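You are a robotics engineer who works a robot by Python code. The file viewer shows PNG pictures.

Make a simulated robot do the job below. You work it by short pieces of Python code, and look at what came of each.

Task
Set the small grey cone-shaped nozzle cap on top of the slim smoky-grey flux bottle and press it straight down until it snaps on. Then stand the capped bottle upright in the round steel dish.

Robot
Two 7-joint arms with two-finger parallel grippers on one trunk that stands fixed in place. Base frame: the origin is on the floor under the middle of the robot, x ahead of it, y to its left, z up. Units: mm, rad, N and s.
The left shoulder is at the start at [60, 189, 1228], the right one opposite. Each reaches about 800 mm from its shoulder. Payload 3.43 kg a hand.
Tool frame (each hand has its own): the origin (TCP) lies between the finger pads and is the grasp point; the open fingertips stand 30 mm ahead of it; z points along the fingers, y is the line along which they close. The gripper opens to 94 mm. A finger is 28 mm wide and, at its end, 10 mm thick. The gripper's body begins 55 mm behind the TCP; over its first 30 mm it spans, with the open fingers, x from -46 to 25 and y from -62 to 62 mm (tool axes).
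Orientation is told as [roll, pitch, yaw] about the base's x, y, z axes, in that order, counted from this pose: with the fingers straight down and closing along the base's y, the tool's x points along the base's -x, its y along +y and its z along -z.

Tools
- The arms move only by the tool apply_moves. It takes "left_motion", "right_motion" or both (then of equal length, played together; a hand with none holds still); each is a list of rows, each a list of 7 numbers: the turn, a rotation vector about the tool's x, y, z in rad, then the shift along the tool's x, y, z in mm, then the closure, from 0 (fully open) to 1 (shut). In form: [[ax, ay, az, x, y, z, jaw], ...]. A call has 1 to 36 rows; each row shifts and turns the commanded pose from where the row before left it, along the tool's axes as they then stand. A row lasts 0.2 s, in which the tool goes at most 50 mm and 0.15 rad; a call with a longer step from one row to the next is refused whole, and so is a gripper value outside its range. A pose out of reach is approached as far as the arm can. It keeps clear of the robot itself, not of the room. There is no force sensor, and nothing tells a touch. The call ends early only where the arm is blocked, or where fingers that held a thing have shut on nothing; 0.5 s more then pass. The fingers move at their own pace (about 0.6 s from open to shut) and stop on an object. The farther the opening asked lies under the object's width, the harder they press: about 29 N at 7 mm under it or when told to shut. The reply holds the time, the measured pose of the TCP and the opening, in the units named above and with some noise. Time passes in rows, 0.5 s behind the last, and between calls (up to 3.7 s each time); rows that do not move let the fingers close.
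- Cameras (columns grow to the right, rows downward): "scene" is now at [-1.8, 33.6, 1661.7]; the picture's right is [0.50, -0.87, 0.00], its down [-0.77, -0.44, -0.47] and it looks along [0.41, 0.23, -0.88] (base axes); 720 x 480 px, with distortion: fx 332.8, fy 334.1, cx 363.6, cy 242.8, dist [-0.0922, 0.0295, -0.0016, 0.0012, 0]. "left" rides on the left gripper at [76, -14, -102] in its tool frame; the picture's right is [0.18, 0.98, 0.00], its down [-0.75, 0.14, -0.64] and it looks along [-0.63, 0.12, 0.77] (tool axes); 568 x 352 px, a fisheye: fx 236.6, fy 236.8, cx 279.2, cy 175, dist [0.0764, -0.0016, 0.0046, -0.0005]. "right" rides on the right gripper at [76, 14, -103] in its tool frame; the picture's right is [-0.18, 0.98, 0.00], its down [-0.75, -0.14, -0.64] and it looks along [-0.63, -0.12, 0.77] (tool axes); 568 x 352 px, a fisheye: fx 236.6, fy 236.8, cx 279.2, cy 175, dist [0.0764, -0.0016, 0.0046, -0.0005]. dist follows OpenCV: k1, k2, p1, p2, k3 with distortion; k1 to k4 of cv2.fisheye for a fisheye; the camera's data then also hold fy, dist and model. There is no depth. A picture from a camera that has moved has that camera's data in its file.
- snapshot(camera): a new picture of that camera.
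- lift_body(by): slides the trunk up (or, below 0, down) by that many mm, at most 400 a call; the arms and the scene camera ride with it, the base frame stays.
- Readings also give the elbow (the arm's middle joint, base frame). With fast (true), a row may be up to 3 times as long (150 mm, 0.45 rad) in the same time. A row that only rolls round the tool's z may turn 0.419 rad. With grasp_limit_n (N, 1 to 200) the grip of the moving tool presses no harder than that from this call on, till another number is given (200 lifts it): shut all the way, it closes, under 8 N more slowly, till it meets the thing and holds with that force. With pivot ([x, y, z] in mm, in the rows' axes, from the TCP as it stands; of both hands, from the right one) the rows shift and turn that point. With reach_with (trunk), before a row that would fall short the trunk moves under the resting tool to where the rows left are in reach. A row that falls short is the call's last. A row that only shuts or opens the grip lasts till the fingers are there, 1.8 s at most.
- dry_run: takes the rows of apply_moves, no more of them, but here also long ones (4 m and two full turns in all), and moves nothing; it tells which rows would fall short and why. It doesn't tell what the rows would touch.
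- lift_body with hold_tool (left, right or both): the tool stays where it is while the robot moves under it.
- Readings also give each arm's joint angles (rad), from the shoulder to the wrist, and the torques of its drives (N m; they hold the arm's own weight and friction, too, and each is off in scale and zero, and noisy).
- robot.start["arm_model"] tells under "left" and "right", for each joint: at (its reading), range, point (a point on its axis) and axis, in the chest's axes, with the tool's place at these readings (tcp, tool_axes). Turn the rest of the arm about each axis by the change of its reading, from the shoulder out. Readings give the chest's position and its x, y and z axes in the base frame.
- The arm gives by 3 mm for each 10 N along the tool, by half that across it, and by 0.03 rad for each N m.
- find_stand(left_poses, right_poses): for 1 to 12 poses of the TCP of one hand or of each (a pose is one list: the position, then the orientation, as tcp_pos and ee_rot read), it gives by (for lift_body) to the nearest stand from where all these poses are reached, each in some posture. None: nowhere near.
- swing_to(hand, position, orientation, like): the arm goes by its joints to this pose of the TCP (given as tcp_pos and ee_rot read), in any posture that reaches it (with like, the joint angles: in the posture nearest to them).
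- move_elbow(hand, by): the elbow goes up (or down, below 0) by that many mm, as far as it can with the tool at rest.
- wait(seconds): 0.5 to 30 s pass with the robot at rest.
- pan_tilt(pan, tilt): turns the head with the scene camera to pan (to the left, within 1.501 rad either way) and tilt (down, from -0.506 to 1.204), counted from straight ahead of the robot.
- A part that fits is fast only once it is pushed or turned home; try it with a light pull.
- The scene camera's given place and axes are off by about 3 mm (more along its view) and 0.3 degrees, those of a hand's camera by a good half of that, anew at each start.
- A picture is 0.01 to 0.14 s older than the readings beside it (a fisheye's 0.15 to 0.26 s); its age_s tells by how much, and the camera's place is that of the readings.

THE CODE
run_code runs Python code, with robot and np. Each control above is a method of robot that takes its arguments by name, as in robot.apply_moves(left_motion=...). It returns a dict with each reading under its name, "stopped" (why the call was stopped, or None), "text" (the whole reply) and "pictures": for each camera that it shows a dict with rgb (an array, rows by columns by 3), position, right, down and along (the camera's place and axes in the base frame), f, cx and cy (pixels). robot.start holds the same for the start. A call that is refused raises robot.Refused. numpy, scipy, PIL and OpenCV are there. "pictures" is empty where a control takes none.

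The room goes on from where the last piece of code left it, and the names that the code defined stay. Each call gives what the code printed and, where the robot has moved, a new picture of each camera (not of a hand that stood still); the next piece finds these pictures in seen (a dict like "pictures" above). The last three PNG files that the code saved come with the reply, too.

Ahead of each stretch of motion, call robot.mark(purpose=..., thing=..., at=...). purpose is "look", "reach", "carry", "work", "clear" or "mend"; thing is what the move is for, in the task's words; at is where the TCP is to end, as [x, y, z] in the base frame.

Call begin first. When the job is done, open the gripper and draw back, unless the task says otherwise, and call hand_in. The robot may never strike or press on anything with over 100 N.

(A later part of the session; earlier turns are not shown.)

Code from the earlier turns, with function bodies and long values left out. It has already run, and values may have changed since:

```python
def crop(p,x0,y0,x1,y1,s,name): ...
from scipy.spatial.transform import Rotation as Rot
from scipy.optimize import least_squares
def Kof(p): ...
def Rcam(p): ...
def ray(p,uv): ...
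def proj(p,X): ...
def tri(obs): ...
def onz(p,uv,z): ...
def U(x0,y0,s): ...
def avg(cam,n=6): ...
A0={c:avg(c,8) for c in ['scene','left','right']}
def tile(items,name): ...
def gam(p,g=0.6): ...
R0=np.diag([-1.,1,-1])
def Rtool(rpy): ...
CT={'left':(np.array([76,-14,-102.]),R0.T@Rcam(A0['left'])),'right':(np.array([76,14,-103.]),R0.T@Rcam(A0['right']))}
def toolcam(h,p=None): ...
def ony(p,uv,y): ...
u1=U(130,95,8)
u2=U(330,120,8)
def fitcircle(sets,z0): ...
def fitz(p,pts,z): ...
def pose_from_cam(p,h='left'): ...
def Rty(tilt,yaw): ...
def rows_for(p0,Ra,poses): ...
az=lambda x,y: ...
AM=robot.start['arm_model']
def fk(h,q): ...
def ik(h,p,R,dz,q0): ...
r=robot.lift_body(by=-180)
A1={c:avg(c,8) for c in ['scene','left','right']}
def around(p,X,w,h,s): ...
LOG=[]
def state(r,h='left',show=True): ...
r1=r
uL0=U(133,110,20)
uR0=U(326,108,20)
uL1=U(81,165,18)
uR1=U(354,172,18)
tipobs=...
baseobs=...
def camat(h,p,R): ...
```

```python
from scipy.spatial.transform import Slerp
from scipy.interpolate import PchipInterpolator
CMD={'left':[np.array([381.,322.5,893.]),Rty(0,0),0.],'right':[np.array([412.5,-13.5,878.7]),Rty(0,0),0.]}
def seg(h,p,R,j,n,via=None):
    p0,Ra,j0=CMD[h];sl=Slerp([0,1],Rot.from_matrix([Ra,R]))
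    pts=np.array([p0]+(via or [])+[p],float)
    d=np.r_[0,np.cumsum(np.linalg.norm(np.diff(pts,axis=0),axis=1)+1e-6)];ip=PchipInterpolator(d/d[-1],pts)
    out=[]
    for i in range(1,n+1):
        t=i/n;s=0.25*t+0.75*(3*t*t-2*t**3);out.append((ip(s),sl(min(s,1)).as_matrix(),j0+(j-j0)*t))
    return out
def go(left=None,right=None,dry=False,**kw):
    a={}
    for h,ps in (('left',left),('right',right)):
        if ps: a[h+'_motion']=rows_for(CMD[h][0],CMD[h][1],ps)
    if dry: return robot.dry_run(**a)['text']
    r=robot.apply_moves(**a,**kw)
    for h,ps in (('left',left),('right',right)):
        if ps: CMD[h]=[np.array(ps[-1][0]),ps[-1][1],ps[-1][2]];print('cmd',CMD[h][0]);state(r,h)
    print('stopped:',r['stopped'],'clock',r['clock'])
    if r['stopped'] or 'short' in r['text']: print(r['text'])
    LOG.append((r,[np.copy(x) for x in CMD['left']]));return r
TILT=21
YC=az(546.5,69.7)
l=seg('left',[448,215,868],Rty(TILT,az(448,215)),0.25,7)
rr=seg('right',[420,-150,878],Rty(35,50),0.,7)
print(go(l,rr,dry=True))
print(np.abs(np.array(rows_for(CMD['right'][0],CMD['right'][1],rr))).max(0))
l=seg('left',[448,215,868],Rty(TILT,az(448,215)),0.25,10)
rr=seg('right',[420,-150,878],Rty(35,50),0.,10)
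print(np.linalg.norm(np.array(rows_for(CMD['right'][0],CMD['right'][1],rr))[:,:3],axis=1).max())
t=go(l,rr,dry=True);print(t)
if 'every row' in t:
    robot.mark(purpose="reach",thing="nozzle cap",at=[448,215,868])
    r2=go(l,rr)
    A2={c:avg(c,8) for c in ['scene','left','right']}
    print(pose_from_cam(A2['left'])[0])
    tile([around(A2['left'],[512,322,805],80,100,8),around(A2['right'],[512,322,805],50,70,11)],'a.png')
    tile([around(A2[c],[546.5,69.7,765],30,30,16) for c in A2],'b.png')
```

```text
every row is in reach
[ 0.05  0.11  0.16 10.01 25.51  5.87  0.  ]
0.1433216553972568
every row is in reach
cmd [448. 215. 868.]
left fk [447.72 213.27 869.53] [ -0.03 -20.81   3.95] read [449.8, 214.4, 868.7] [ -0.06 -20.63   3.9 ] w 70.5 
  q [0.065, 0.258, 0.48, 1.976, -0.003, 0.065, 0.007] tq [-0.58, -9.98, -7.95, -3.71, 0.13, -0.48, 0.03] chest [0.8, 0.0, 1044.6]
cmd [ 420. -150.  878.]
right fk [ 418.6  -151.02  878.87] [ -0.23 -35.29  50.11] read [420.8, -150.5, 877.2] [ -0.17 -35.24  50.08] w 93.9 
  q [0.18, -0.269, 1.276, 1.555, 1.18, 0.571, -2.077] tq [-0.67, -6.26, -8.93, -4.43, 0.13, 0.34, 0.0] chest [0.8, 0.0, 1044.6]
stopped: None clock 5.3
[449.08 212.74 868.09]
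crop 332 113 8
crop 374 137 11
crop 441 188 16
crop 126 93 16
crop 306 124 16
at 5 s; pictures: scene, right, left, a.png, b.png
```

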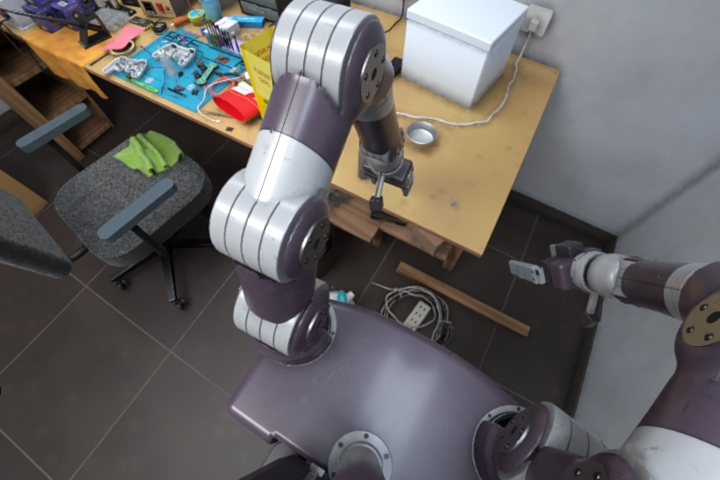

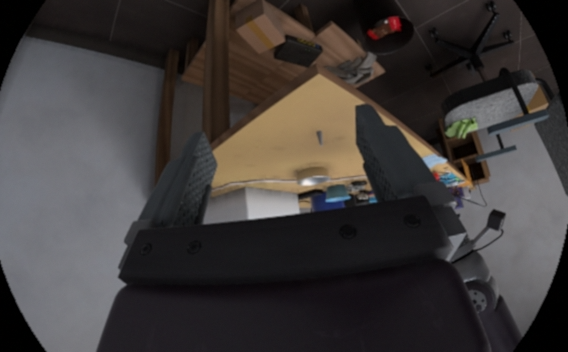

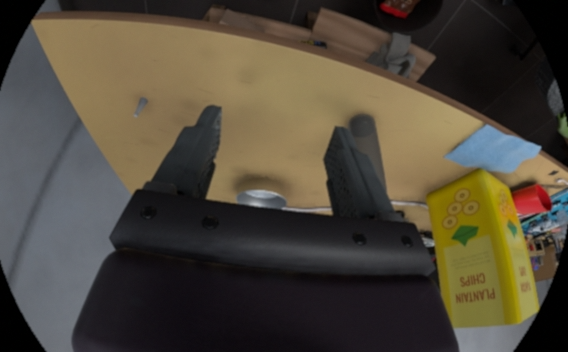

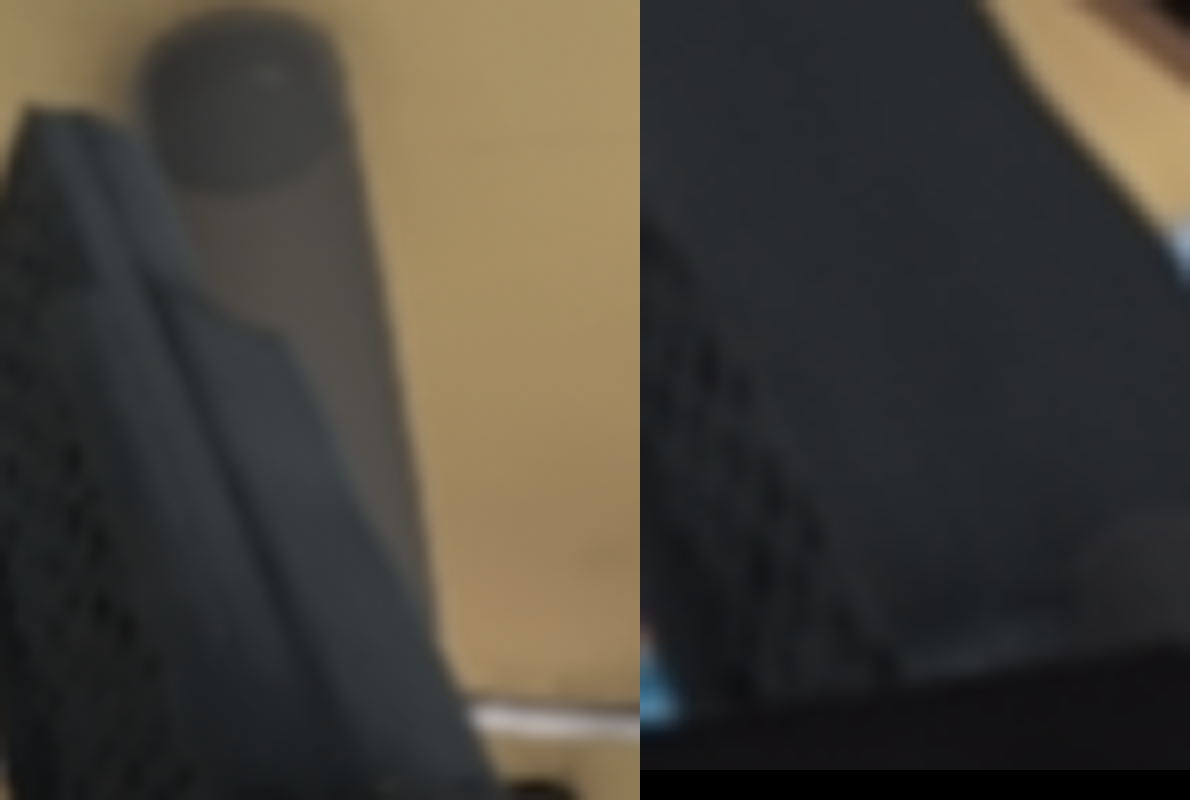

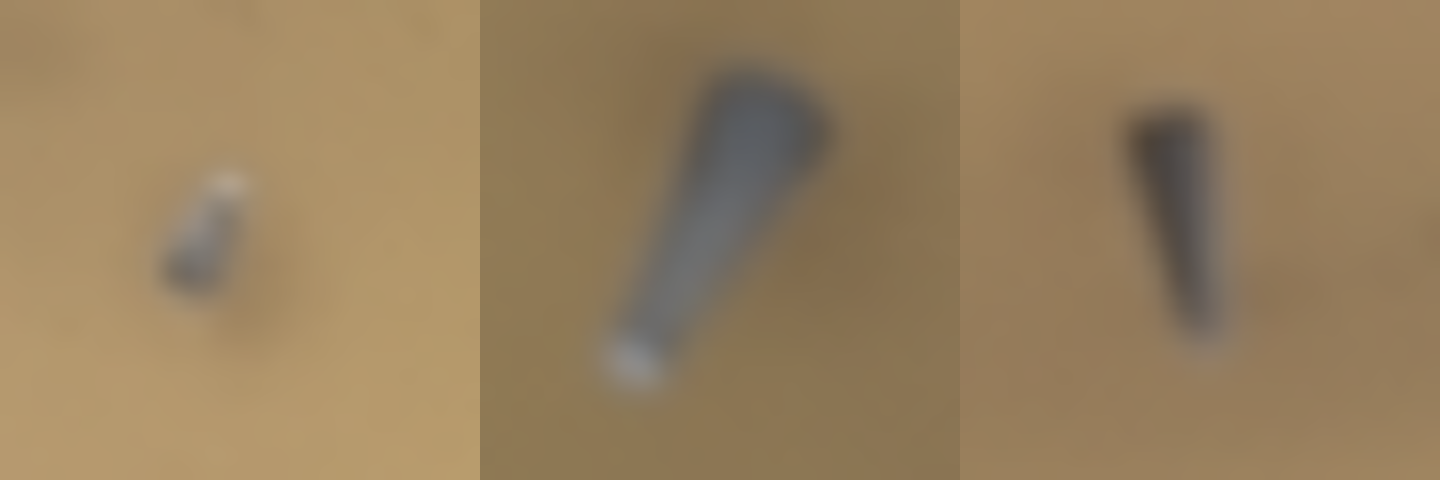

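```python
uL2=U(126,93,16);uR2=U(306,124,16)
tipobs+=[(A2['left'],uL2(635-480,363)),(A2['right'],uR2(1207-960,338))]
baseobs+=[(A2['left'],uL2(768-480,115)),(A2['right'],uR2(1168-960,122))]
print('tip',tri(tipobs),'base',tri(baseobs))
print('L only',tri(tipobs[::2]),tri(baseobs[::2]),'R only',tri(tipobs[1::2]),tri(baseobs[1::2]))
print('box',onz(A2['left'],(481,170),752),onz(A2['left'],(428,197),752))
RC=Rty(TILT,YC)
GP=np.array([7,0,30.])
tgt=np.array([546.5,69.5,752+4.5+32])-RC@GP
print(tgt,proj(camat('left',tgt,RC),[[546.5,69.5,752],[546.5,69.5,777]]))
l=seg('left',tgt,RC,0.62,8,via=[[515,110,840]])
t=go(l,dry=True);print(t)
if 'every row' in t:
    robot.mark(purpose="reach",thing="nozzle cap",at=tgt.tolist())
    r3=go(l)
    A3={c:avg(c,8) for c in ['scene','left','right']}
    print(pose_from_cam(A3['left'])[0])
    tile([around(A3['left'],[546.5,69.5,785],110,110,8),around(A3['right'],[546.5,69.5,785],70,110,8)],'a.png')
    tile([around(A3['left'],[546.5,69.5,765],50,50,18)],'b.png')
```

```text
tip (array([547.25,  69.04, 776.18]), [1.0, 0.9, 1.0, 2.8, 1.8, 1.5]) base (array([546.99,  68.59, 751.68]), [1.5, 0.7, 0.5, 2.5, 1.4, 1.8])
L only (array([550.12,  65.69, 772.62]), [0.5, 0.8, 0.8]) (array([550.34,  65.03, 747.92]), [0.5, 0.6, 0.2]) R only (array([549.39,  70.82, 774.39]), [1.4, 1.8, 0.9]) (array([549.15,  70.65, 748.92]), [1.2, 1.4, 0.6])
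box [527.99 566.89 752.  ] [642.83 549.81 752.  ]
[542.4   70.5  819.02] [[284.01  88.26]
 [281.99 112.85]]
every row is in reach
cmd [542.4   70.5  819.02]
left fk [541.35  69.84 819.95] [ -0.15 -20.94 -13.36] read [542.8, 70.7, 818.4] [ -0.17 -20.86 -13.41] w 35.4 
  q [-0.239, 0.642, 0.401, 1.539, 0.009, 0.194, -0.003] tq [-0.28, -13.93, -8.81, -4.26, 0.17, -0.52, 0.02] chest [1.3, -0.5, 1044.6]
stopped: None clock 7.6
[542.81  71.05 819.7 ]
crop 226 66 8
crop 289 96 8
crop 257 74 18
at 8 s; pictures: scene, left, a.png, b.png
```

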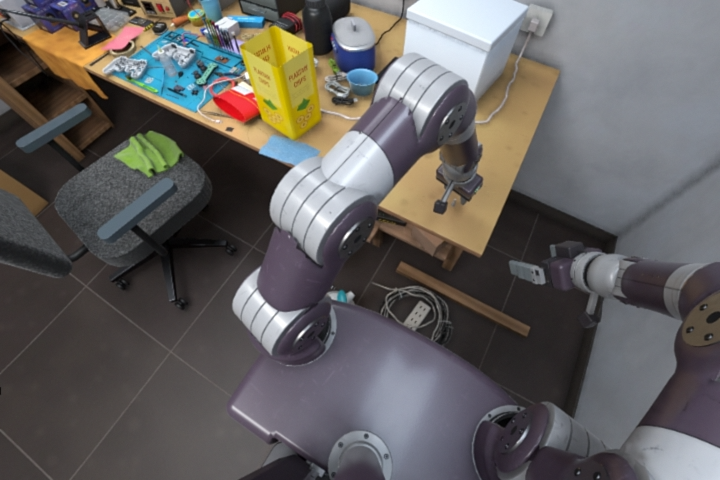

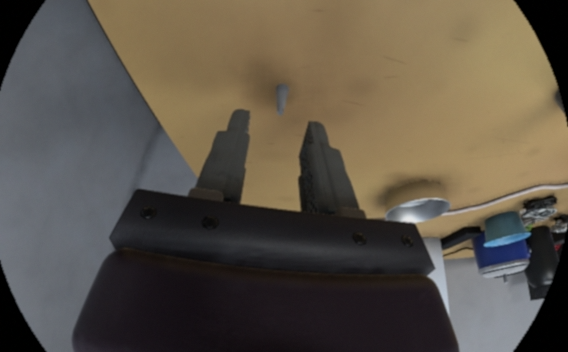

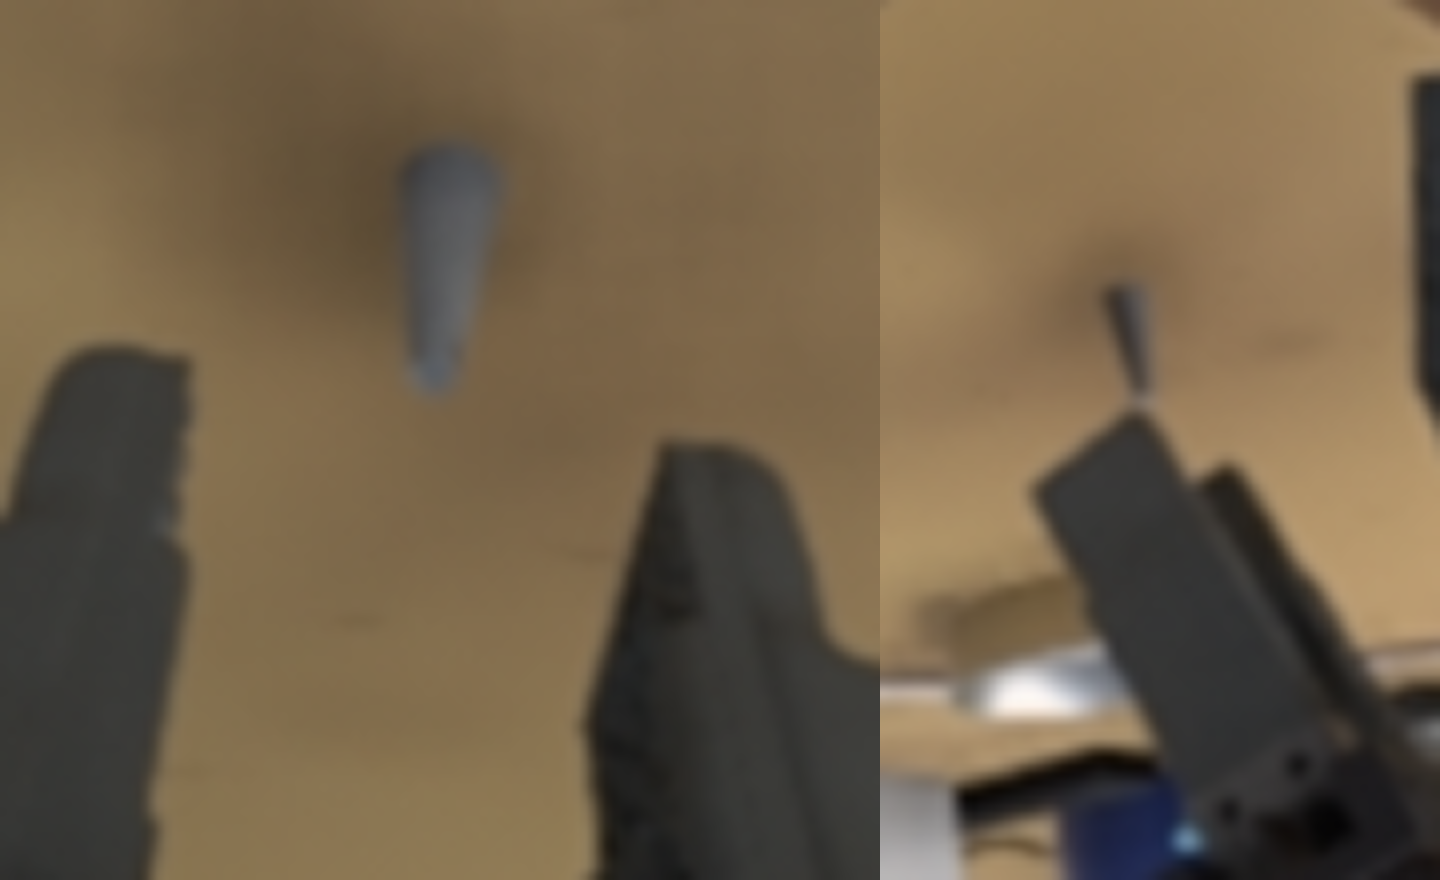

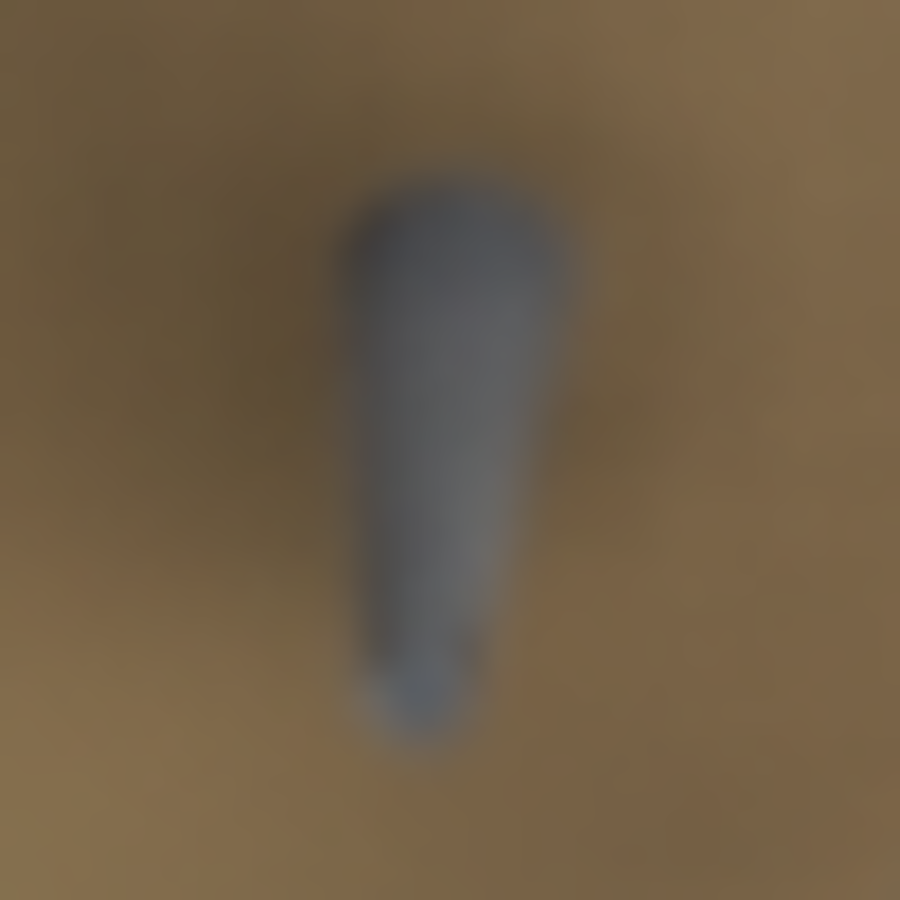

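```python
SH={0:(robot.start,A0),1:(r1,A1),2:(r2,A2),3:(r3,A3)}
OBS=[] # (shot,cam,name,uv,sigma)
for i,(s,h) in enumerate([(0,'left'),(0,'right'),(1,'left'),(1,'right'),(2,'left'),(2,'right')]):
    OBS.append((s,h,'ctip',tipobs[i][1],.4));OBS.append((s,h,'cbase',baseobs[i][1],.5))
u=U(257,74,18);OBS+=[(3,'left','ctip',u(420,700),.4),(3,'left','cbase',u(458,268),.5)]
OBS+=[(3,'right','ctip',tipobs[5][1],.4),(3,'right','cbase',baseobs[5][1],.5)]
# bottle base (centre of the dark disc)
OBS+=[(0,'left','bbase',U(248,106,14)(661-420,178),.7),(0,'right','bbase',U(444,74,12)(996-840,168),.7),(1,'left','bbase',U(233,170,10)(263,88),.8),(2,'left','bbase',U(332,113,8)(243,100),.8)]
# finger corners: (hand, width, sx, sy, uv)
ua=U(226,66,8)
FO=[('left',94,1,-1,u1(583,75)),('left',94,-1,-1,u1(580,370)),('left',94,1,1,u2(180,75)),('left',94,-1,1,u2(72,340)),
    ('left',70.5,1,1,U(332,113,8)(27,102)),('left',35.4,1,-1,ua(191,357)),('left',35.4,1,1,ua(662,439)),('left',35.4,-1,1,ua(583,718))]
tile([(gam(A0['right']),165,120,235,200,10),(gam(A0['right']),340,95,410,175,10)],'a.png')
tile([(gam(A3['right']),300,125,355,185,16)],'b.png')
for h,w,sx,sy,uv in FO: print(w,sx,sy,np.array(uv)-proj(toolcam(h),[14*sx,sy*w/2,30])[0])
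```

```text
94 1 -1 [-4.32 -0.75]
94 -1 -1 [-4.14 -2.26]
94 1 1 [-2.24 -0.68]
94 -1 1 [-1.72 -1.4 ]
70.5 1 1 [-2.57 -0.85]
35.4 1 -1 [-4.87 -1.21]
35.4 1 1 [-2.74 -0.61]
35.4 -1 1 [-2.07 -1.72]
at 8 s; pictures: a.png, b.png
```

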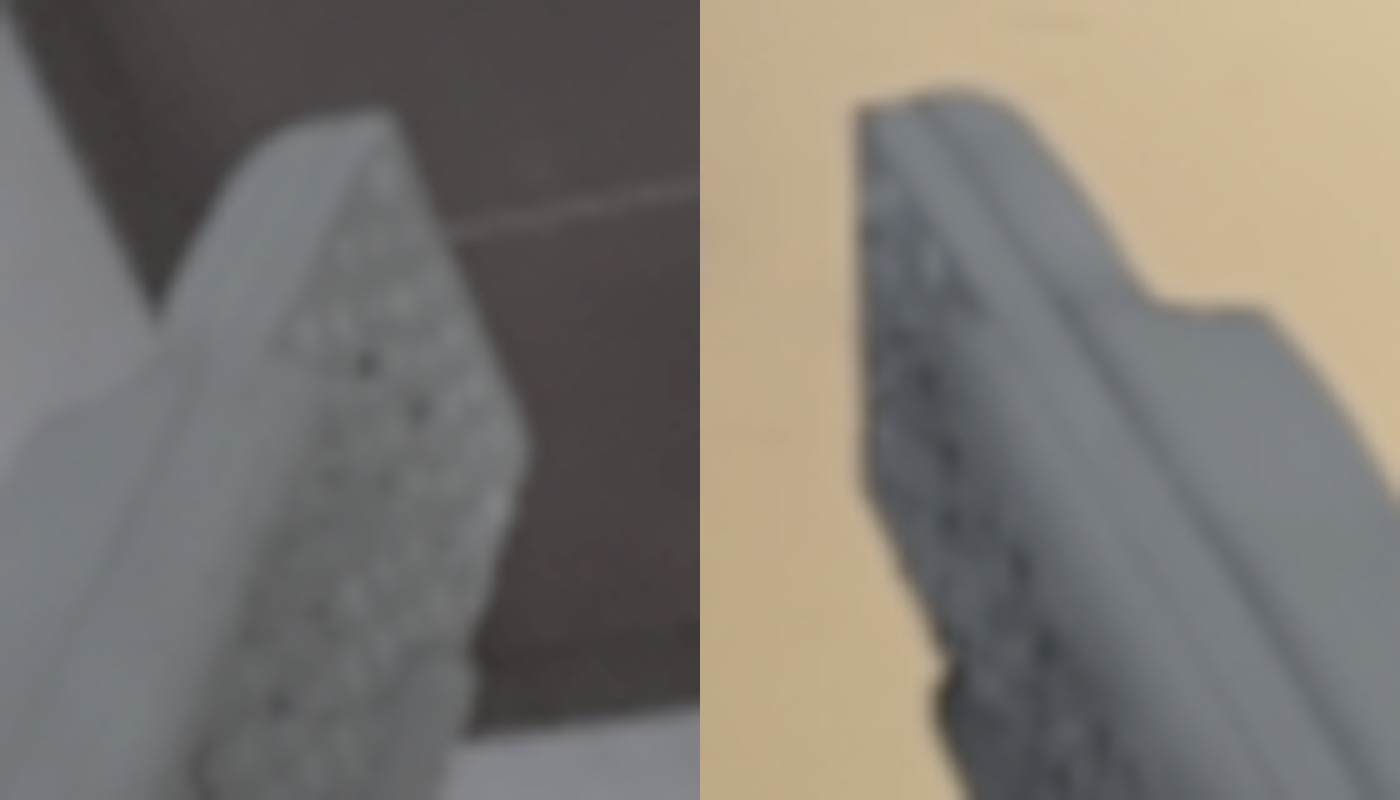

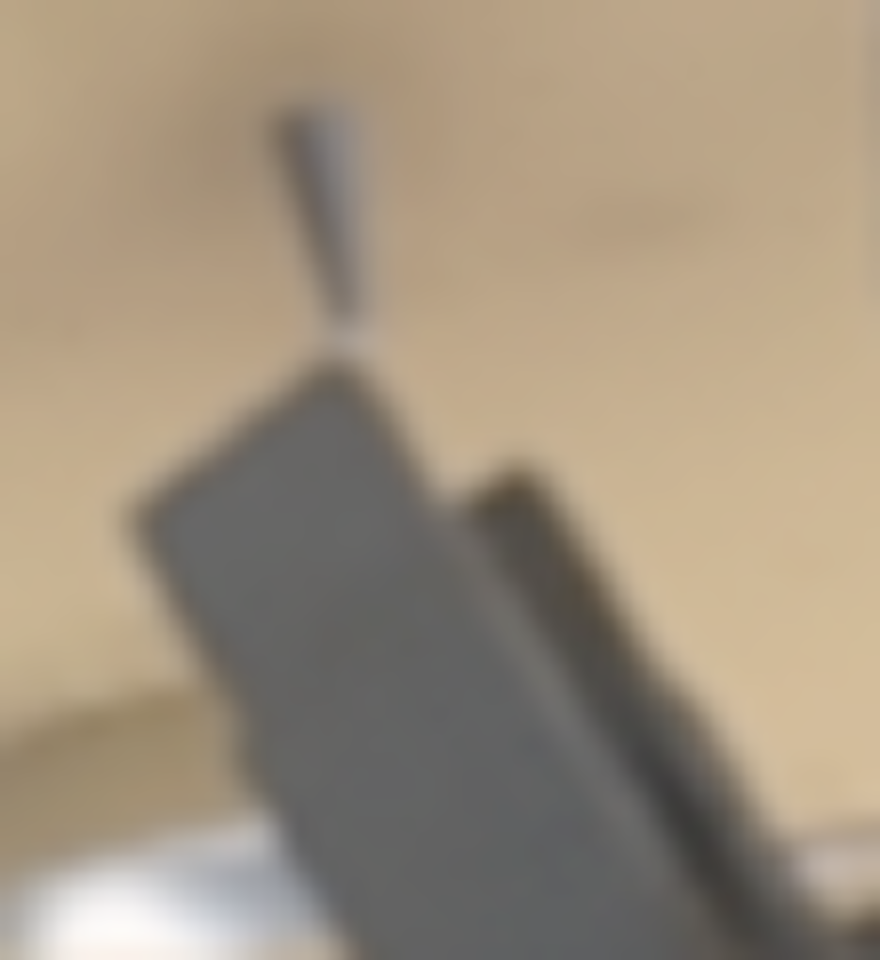

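```python
ua=U(165,120,10);ub=U(340,95,10)
FO+=[('right',93.9,1,-1,ua(388,107)),('right',93.9,-1,-1,ua(533,440)),('right',93.9,1,1,ub(157,103)),('right',93.9,-1,1,ub(165,490))]
XO=[(3,(1,1,0),U(300,125,16)(518,455),.6),(3,(1,-1,6),U(300,125,16)(338,352),1.),(3,(-1,-1,6),U(300,125,16)(128,512),1.)] # left finger corners in right cam
def Rv(v): return Rot.from_rotvec(v).as_matrix()
def bundle(verbose=True):
    names=sorted({o[2] for o in OBS});shots=sorted(SH)
    key=lambda s,h:(min(s,2) if h=='right' and s<RMOVE else s,h)
    keys=sorted({key(s,h) for s in shots for h in ['left','right']})
    base={k:state(SH[k[0]][0],k[1],False) for k in keys}
    X0=[tri([(SH[o[0]][1][o[1]],o[3]) for o in OBS if o[2]==n])[0] for n in names]
    def unpack(v):
        m={'left':v[0:6],'right':v[6:12]};off=v[12:18];fg=v[18:20];i=20
        d={k:v[i+6*j:i+6*j+6] for j,k in enumerate(keys)};i+=6*len(keys)
        X={n:v[i+3*j:i+3*j+3] for j,n in enumerate(names)}
        ct={h:(CT[h][0]+m[h][:3],CT[h][1]@Rv(m[h][3:]/1000)) for h in m}
        T={}
        for k in keys:
            e=d[k]+(off if k[1]=='right' else 0)
            T[k]=(base[k][0]+e[:3],Rv(e[3:]/1000)@base[k][1])
        return m,off,fg,d,X,ct,T
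    def cam(ct,h,p,R):
        q={a:A0[h][a] for a in ['f','fy','cx','cy','dist','model']};q['position']=p+R@ct[h][0];q['right'],q['down'],q['along']=(R@ct[h][1]).T;return q
    def f(v):
        m,off,fg,d,X,ct,T=unpack(v);res=[]
        for s,h,n,uv,sg in OBS: res+=list((proj(cam(ct,h,*T[key(s,h)]),X[n])[0]-uv)/sg)
        for h,w,sx,sy,uv in FO: res+=list((proj(cam(ct,h,np.zeros(3),np.eye(3)),[sx*(14+fg[0]),sy*(w/2+fg[1]),30])[0]-uv)/.4)
        for s,(sx,sy,e),uv,sg in XO:
            p,R=T[(s,'left')];w=SH[s][0]['left_grip_width']
            res+=list((proj(cam(ct,'right',*T[key(s,'right')]),p+R@np.array([sx*(14+fg[0]),sy*(w/2+fg[1]+e),30]))[0]-uv)/sg)
        for h in m: res+=list(m[h]/np.array([2,2,2,4,4,4]))
        res+=list(off/np.array([1.5,1.5,1.5,2,2,2]));res+=list(fg/1.)
        for k in keys: res+=list(d[k]/np.array([.6,.6,.6,1.8,1.8,1.8]))
        return np.array(res)
    s=least_squares(f,np.r_[np.zeros(20+6*len(keys)),np.concatenate(X0)])
    m,off,fg,d,X,ct,T=unpack(s.x)
    if verbose: print('cost',s.cost,len(s.fun)-len(s.x),'mount',m,'off',off,'fg',fg);print(X);print('max res',np.abs(s.fun).max(),np.abs(s.fun).argmax())
    return dict(X=X,ct=ct,T=T,cam=lambda h,p,R:cam(ct,h,p,R),key=key,d=d)
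RMOVE=99
B=bundle()
p,R=B['T'][(3,'left')];print(p,'grip point',p+R@GP,'low corner',p+R@np.array([14,0,30]))
```

```text
cost 12.625762303319819 61 mount {'left': array([-0.39,  2.04, -0.8 ,  1.02,  1.65, -0.64]), 'right': array([-0.8 , -0.89,  3.01, -0.25, -0.64, -2.63])} off [ 1.39  0.7   0.52 -0.27 -0.55  0.12] fg [-0.33  0.76]
{'bbase': array([512.44, 321.6 , 755.87]), 'cbase': array([549.15,  68.25, 749.43]), 'ctip': array([549.36,  68.49, 774.35])}
max res 1.507418999656263 78
[541.08  69.3  819.94] grip point [545.13  68.25 789.42] low corner [538.77  69.76 786.92]
at 8 s; pictures: none, as the robot has not moved
```

```python
tgt=CMD['left'][0]+np.array([549.2,68.3,754.4])-(p+R@GP)
robot.mark(purpose="reach",thing="nozzle cap",at=tgt.tolist())
r4=go(seg('left',tgt,RC,0.76,4))
A4={c:avg(c,8) for c in ['left','right']};SH[4]=(r4,A4)
tile([around(gam(A4['left']),[549.2,68.3,765],80,80,11),around(gam(A4['right']),[549.2,68.3,765],45,55,14)],'a.png')
pc=B['cam']('left',*state(r4,show=False));print(proj(pc,[B['X']['cbase'],B['X']['ctip']]))
```

```text
cmd [546.48  70.55 783.99]
left fk [544.59  70.22 785.83] [  0.07 -20.88 -13.8 ] read [547.5, 70.0, 784.2] [  0.   -20.8  -13.81] w 22.2 
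  q [-0.237, 0.728, 0.419, 1.489, 0.009, 0.141, -0.012] tq [-0.52, -14.01, -9.1, -4.28, 0.07, -0.42, 0.08] chest [1.3, -0.5, 1044.6]
stopped: None clock 9.5
crop 238 97 11
crop 298 113 14
[[276.58 118.33]
 [274.03 149.81]]
at 10 s; pictures: scene, left, a.png
```

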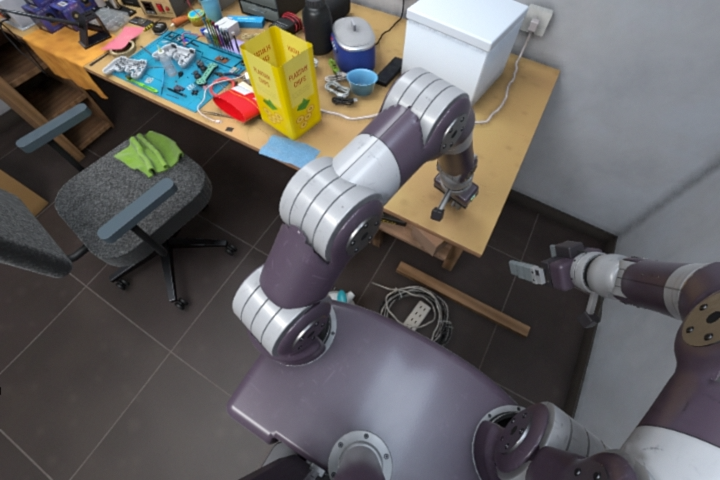

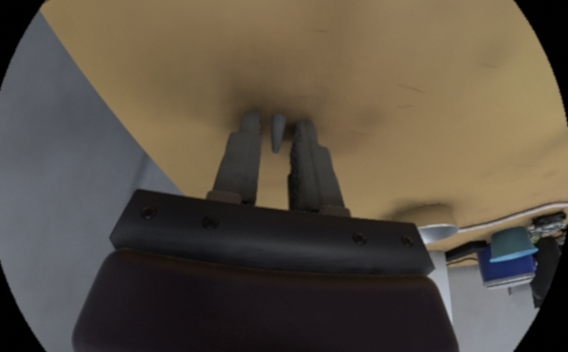

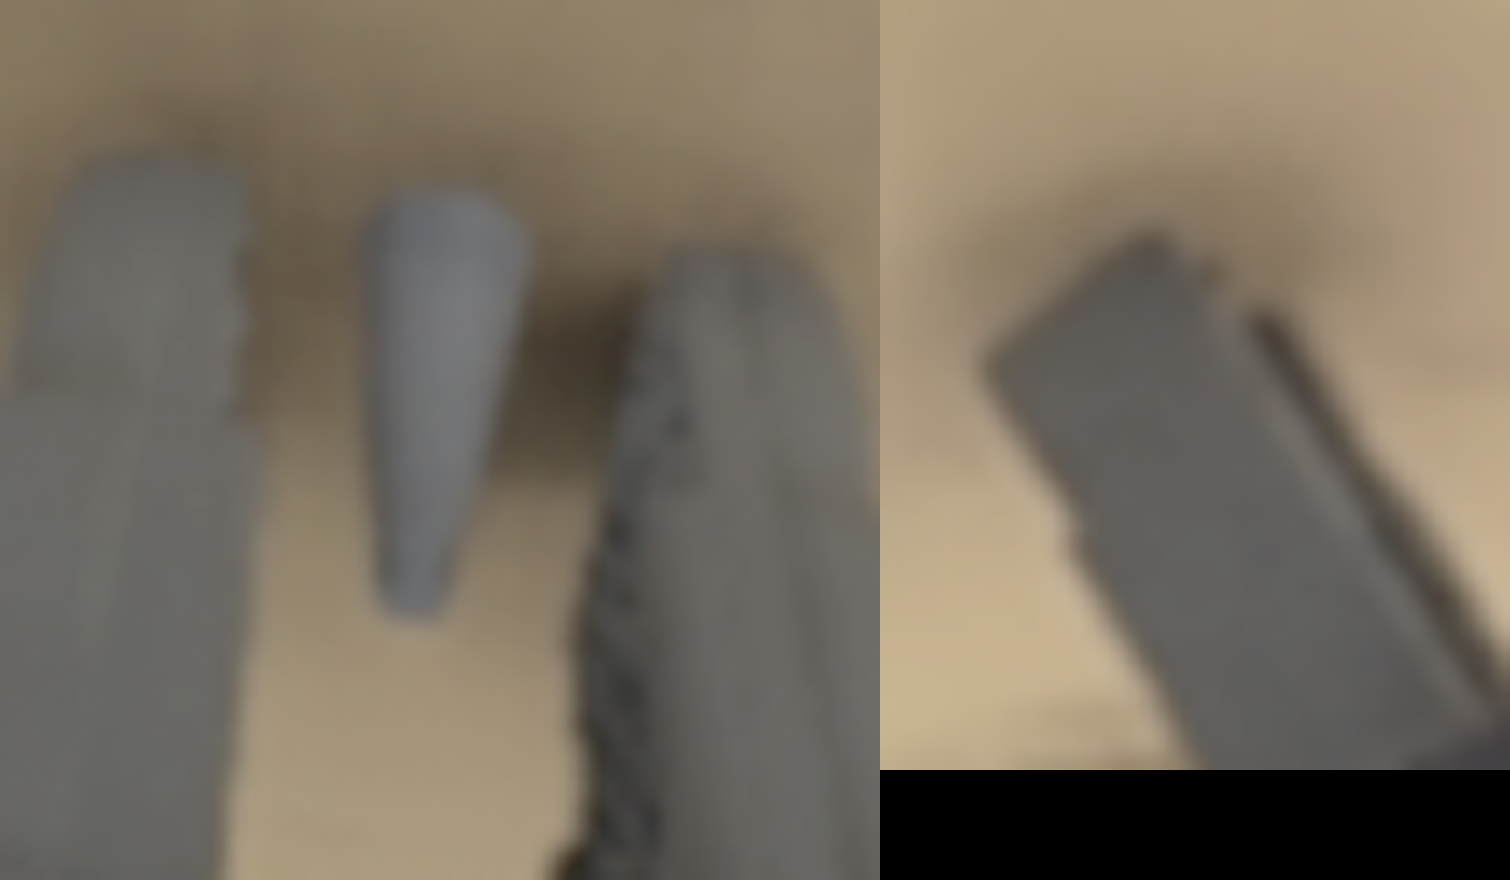

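```python
u=U(238,97,11)
OBS+=[(4,'left','ctip',u(413,603),.4),(4,'left','cbase',u(447,236),.4)]
FO+=[('left',22.2,1,-1,u(250,168)),('left',22.2,1,1,u(660,242))]
u=U(298,113,14);XO+=[(4,(1,-1,6),u(1155-880,228),1.),(4,(-1,-1,6),u(978-880,365),1.),(4,(1,1,0),u(1270-880,300),.8)]
B=bundle()
p,R=B['T'][(4,'left')];print(p,'grip point',p+R@GP,'low corner',p+R@np.array([14,0,30]))
cb_t=R.T@(B['X']['cbase']-p);ct_t=R.T@(B['X']['ctip']-p);print('cap in tool',cb_t,ct_t)
pc=B['cam']('left',p,R);print('dia',(532-362)/11/236.6*np.linalg.norm(B['X']['cbase']-pc['position']),(450-377)/11/236.6*np.linalg.norm(B['X']['ctip']-pc['position']))
```

```text
cost 18.3748725484661 75 mount {'left': array([-0.53,  2.19, -0.3 ,  0.4 ,  1.1 , -0.76]), 'right': array([-1.  , -0.99,  3.35, -0.17, -0.27, -2.49])} off [ 1.35  1.1   0.74 -0.2  -0.49  0.19] fg [-0.38  0.63]
{'bbase': array([512.44, 321.54, 756.11]), 'cbase': array([548.99,  68.77, 749.47]), 'ctip': array([549.23,  68.86, 774.85])}
max res 1.673456678965449 92
[544.63  69.78 785.54] grip point [548.68  68.82 755.02] low corner [542.33  70.38 752.52]
cap in tool [ 8.69  0.02 35.29] [-0.57  0.19 11.66]
dia 10.01968975350869 3.8573117831179644
at 10 s; pictures: none, as the robot has not moved
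```

```python
robot.mark(purpose="reach",thing="nozzle cap",at=CMD['left'][0].tolist())
r5=go([(CMD['left'][0],RC,1.0)],grasp_limit_n=22)
A5={c:avg(c,8) for c in ['left','right']};SH[5]=(r5,A5)
tile([(gam(A4['left']),248,100,308,170,12),(gam(A5['left']),248,100,308,170,12)],'a.png')
```

```text
cmd [546.48  70.55 783.99]
left fk [545.42  70.59 786.35] [  0.07 -20.76 -13.74] read [547.2, 70.4, 784.0] [  0.   -20.57 -13.75] w 7.5 
  q [-0.236, 0.728, 0.417, 1.487, 0.009, 0.147, -0.012] tq [-0.82, -14.25, -9.21, -4.03, 0.05, -0.49, 0.08] chest [1.6, -0.5, 1044.3]
stopped: None clock 10.8
at 11 s; pictures: scene, left, a.png
```

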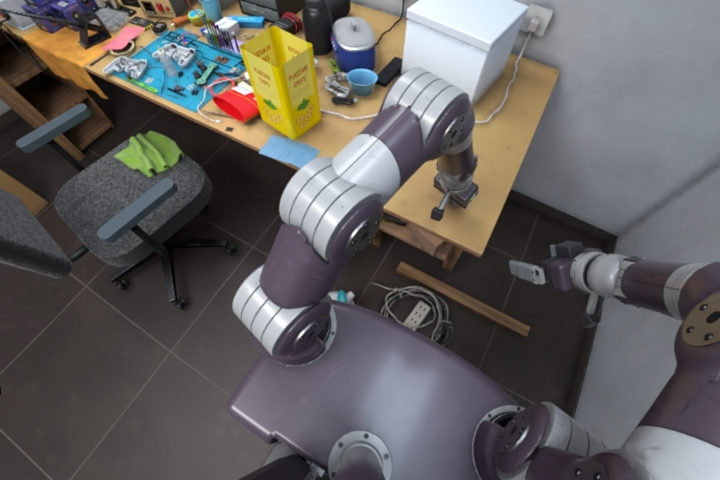

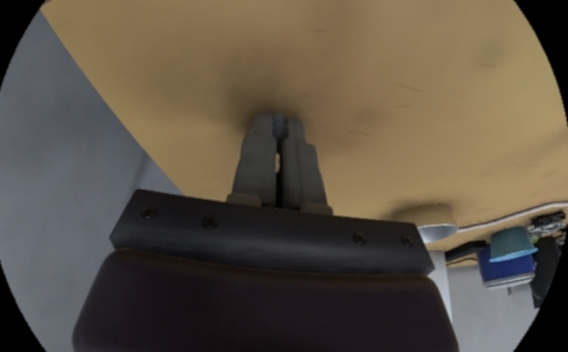

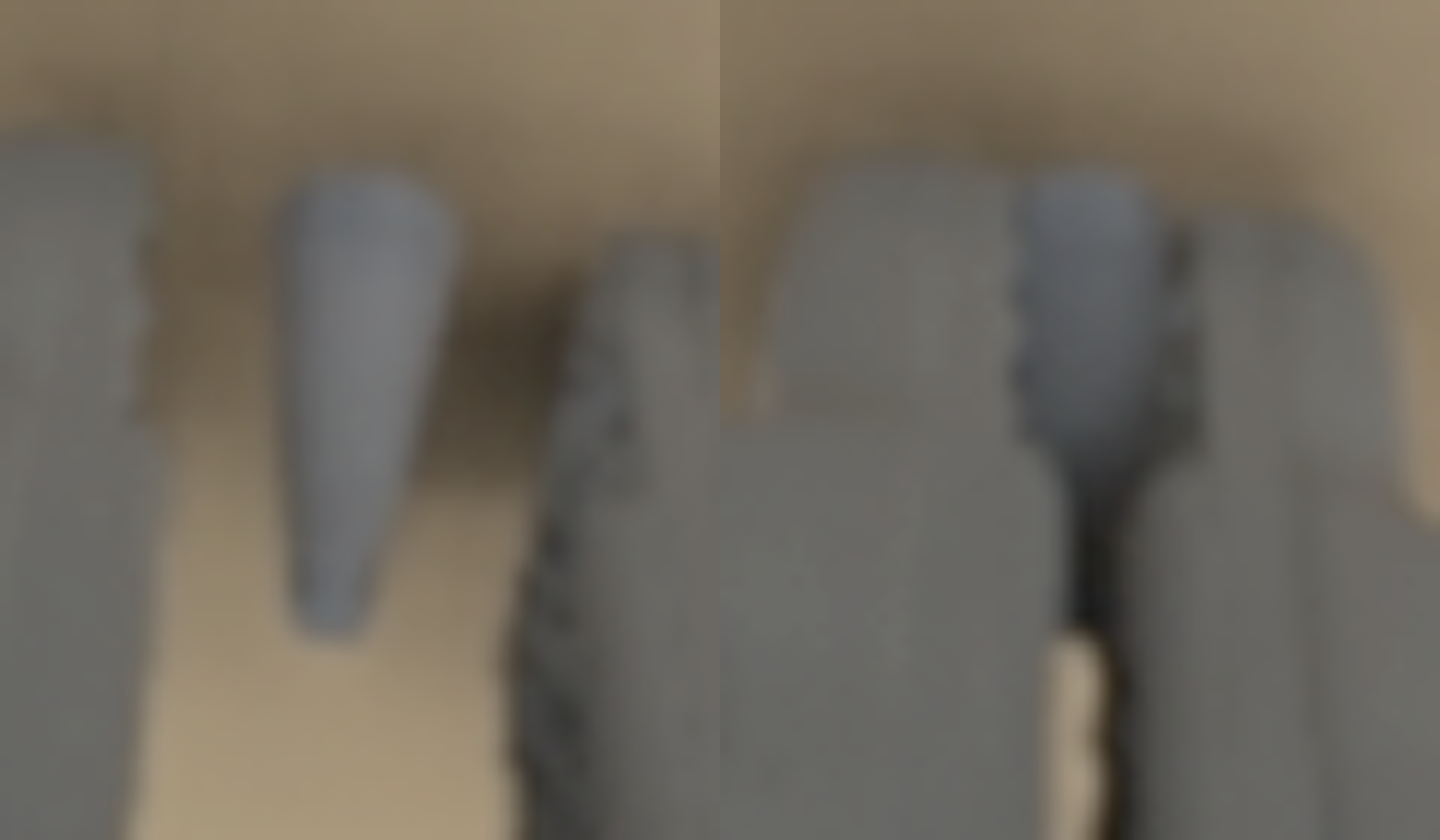

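```python
def bc(s,h): 
    q=B['cam'](h,*B['T'][B['key'](s,h)]);q['rgb']=SH[s][1][h]['rgb'];q['f32']=SH[s][1][h]['f32'];return q
print(tri([(bc(0,'left'),U(248,106,14)(622-420,580)),(bc(0,'right'),U(444,74,12)(1398-840,445))]))
BX=np.array([512.4,321.5])
RB=Rty(TILT,az(*BX))
for c in [(520,265,890),(522,255,890),(515,280,890),(512.4,321.5,875)]:
    R=Rty(TILT,az(*c[:2]));tp=np.array(c)-R@cb_t
    print(c,tp,proj(B['cam']('left',tp,R),[[*BX,750],[*BX,830],[*BX,857]]).round().tolist())
```

```text
(array([512.84, 322.12, 858.91]), [0.5, 0.5])
(520, 265, 890) [515.53 264.23 926.06] [[339.0, 36.0], [349.0, 81.0], [353.0, 102.0]]
(522, 255, 890) [517.51 254.33 926.06] [[349.0, 37.0], [361.0, 82.0], [366.0, 104.0]]
(515, 280, 890) [510.56 279.08 926.06] [[324.0, 35.0], [330.0, 80.0], [332.0, 102.0]]
(512.4, 321.5, 875) [508.05 320.2  911.06] [[287.0, 28.0], [282.0, 76.0], [280.0, 99.0]]
at 11 s; pictures: none, as the robot has not moved
```

```python
c=np.array([520,265,888.]);R=Rty(TILT,az(*c[:2]));tgt=c-R@cb_t+np.array([1,.5,-1])
s0=CMD['left'][0]
l=seg('left',tgt,R,1.0,11,via=[s0+[0,2,30],[538,150,895]])
t=go(l,dry=True);print(t)
if 'every row' in t:
    robot.mark(purpose="carry",thing="nozzle cap",at=tgt.tolist())
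    r6=go(l)
    A6={c:avg(c,8) for c in ['scene','left','right']};SH[6]=(r6,A6)
    tile([around(A6['left'],[*BX,810],80,110,9),(gam(A6['left']),248,100,308,170,12)],'a.png')
```

```text
every row is in reach
cmd [516.53 264.73 923.06]
left fk [514.93 264.01 923.71] [ -0.3  -21.15   9.8 ] read [516.7, 264.3, 921.8] [ -0.23 -20.97   9.68] w 0.1 
  q [0.168, 0.34, 0.361, 1.712, 0.014, 0.36, -0.01] tq [-0.89, -10.92, -9.27, -5.27, 0.0, -0.45, 0.08] chest [1.3, -0.1, 1044.3]
stopped: None clock 13.5
crop 310 16 9
at 14 s; pictures: scene, left, a.png
```

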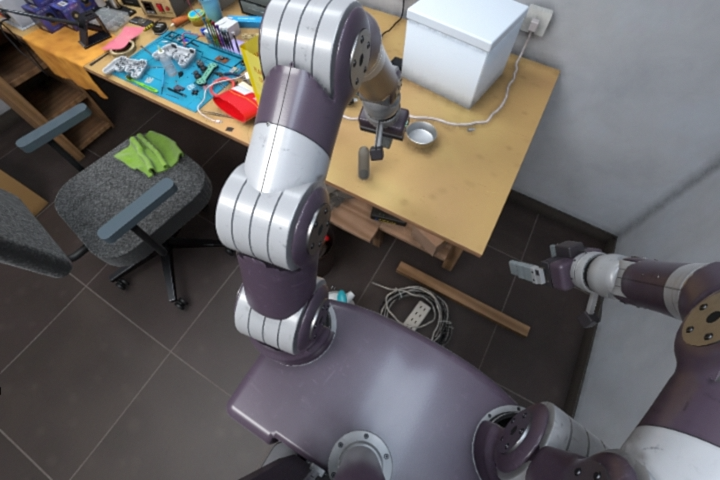

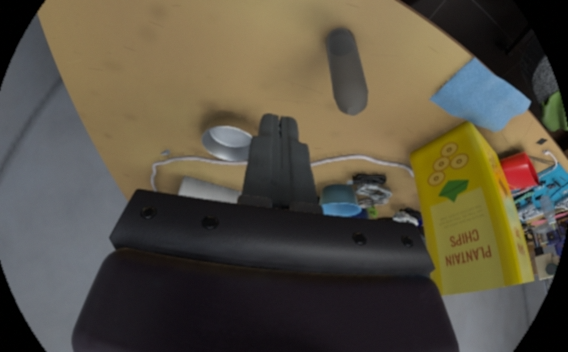

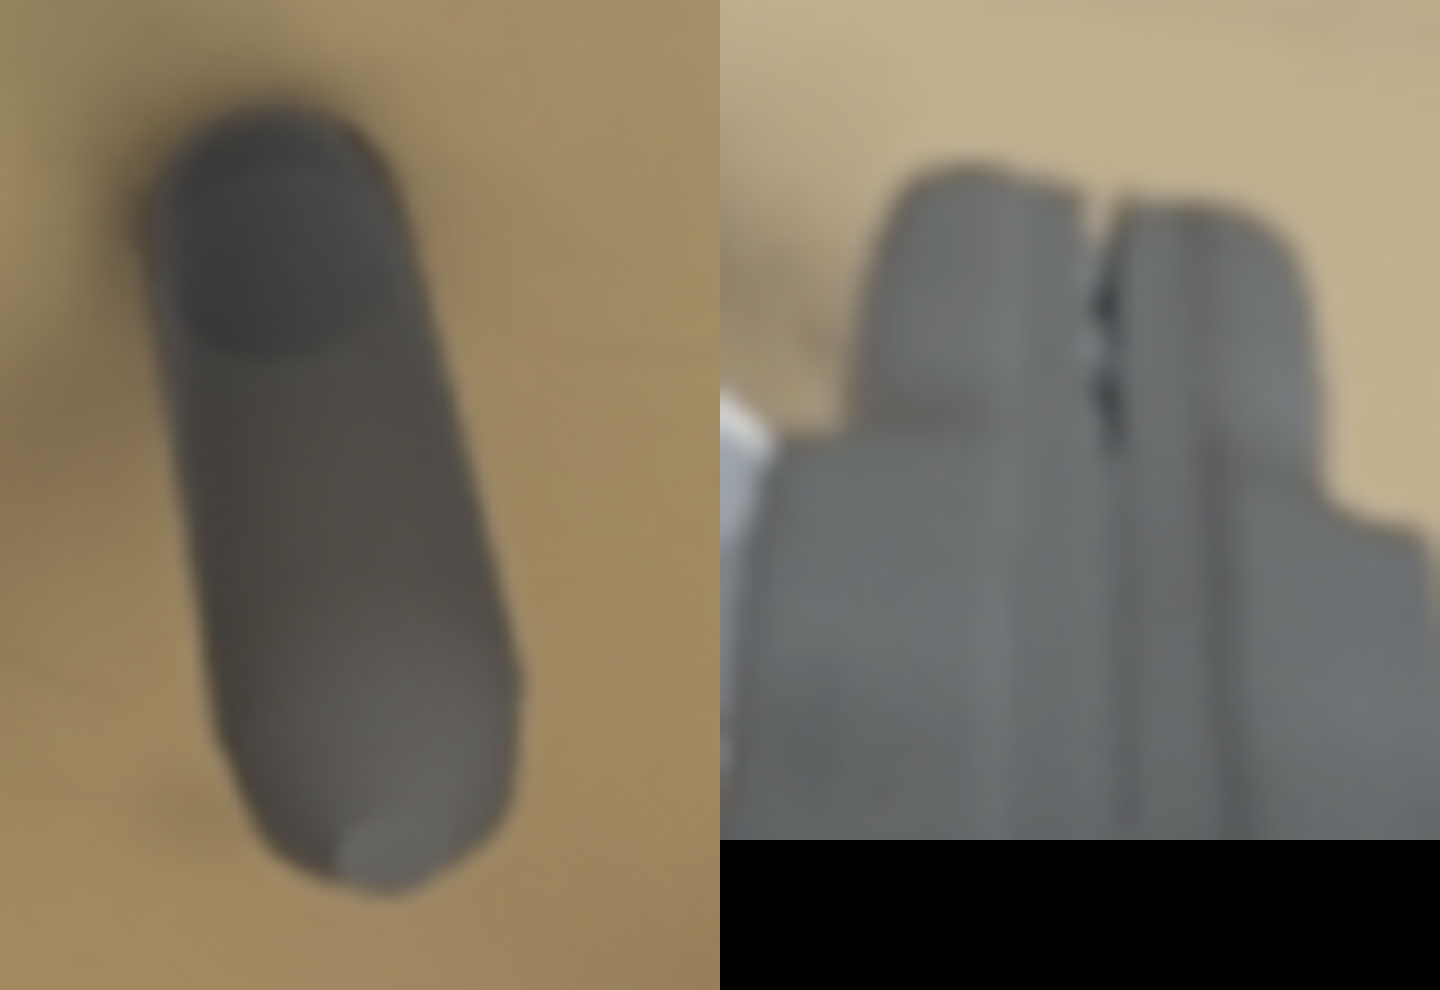

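```python
pL=B['cam']('left',*state(r6,show=False));pL['rgb']=A6['left']['rgb']
X=onz(pL,(165,152),754);print(X,onz(A6['scene'],(470,129),754))
print('scene bias at cap',onz(A2['scene'],U(441,188,16)(190,270),749.5))
pR=bc(4,'right');pR['rgb']=A6['right']['rgb']
tile([(A6['scene'],450,112,490,146,12),(A6['left'],145,136,185,170,12),around(pR,X,40,34,12)],'a.png')
tile([(A6['scene'],380,40,570,270,4)],'b.png')
tile([(A6['right'],180,60,420,220,5)],'c.png')
```

```text
[831.71 126.52 754.  ] [834.4  137.83 754.  ]
scene bias at cap [549.77  78.32 749.5 ]
crop 231 162 12
at 14 s; pictures: a.png, b.png, c.png
```

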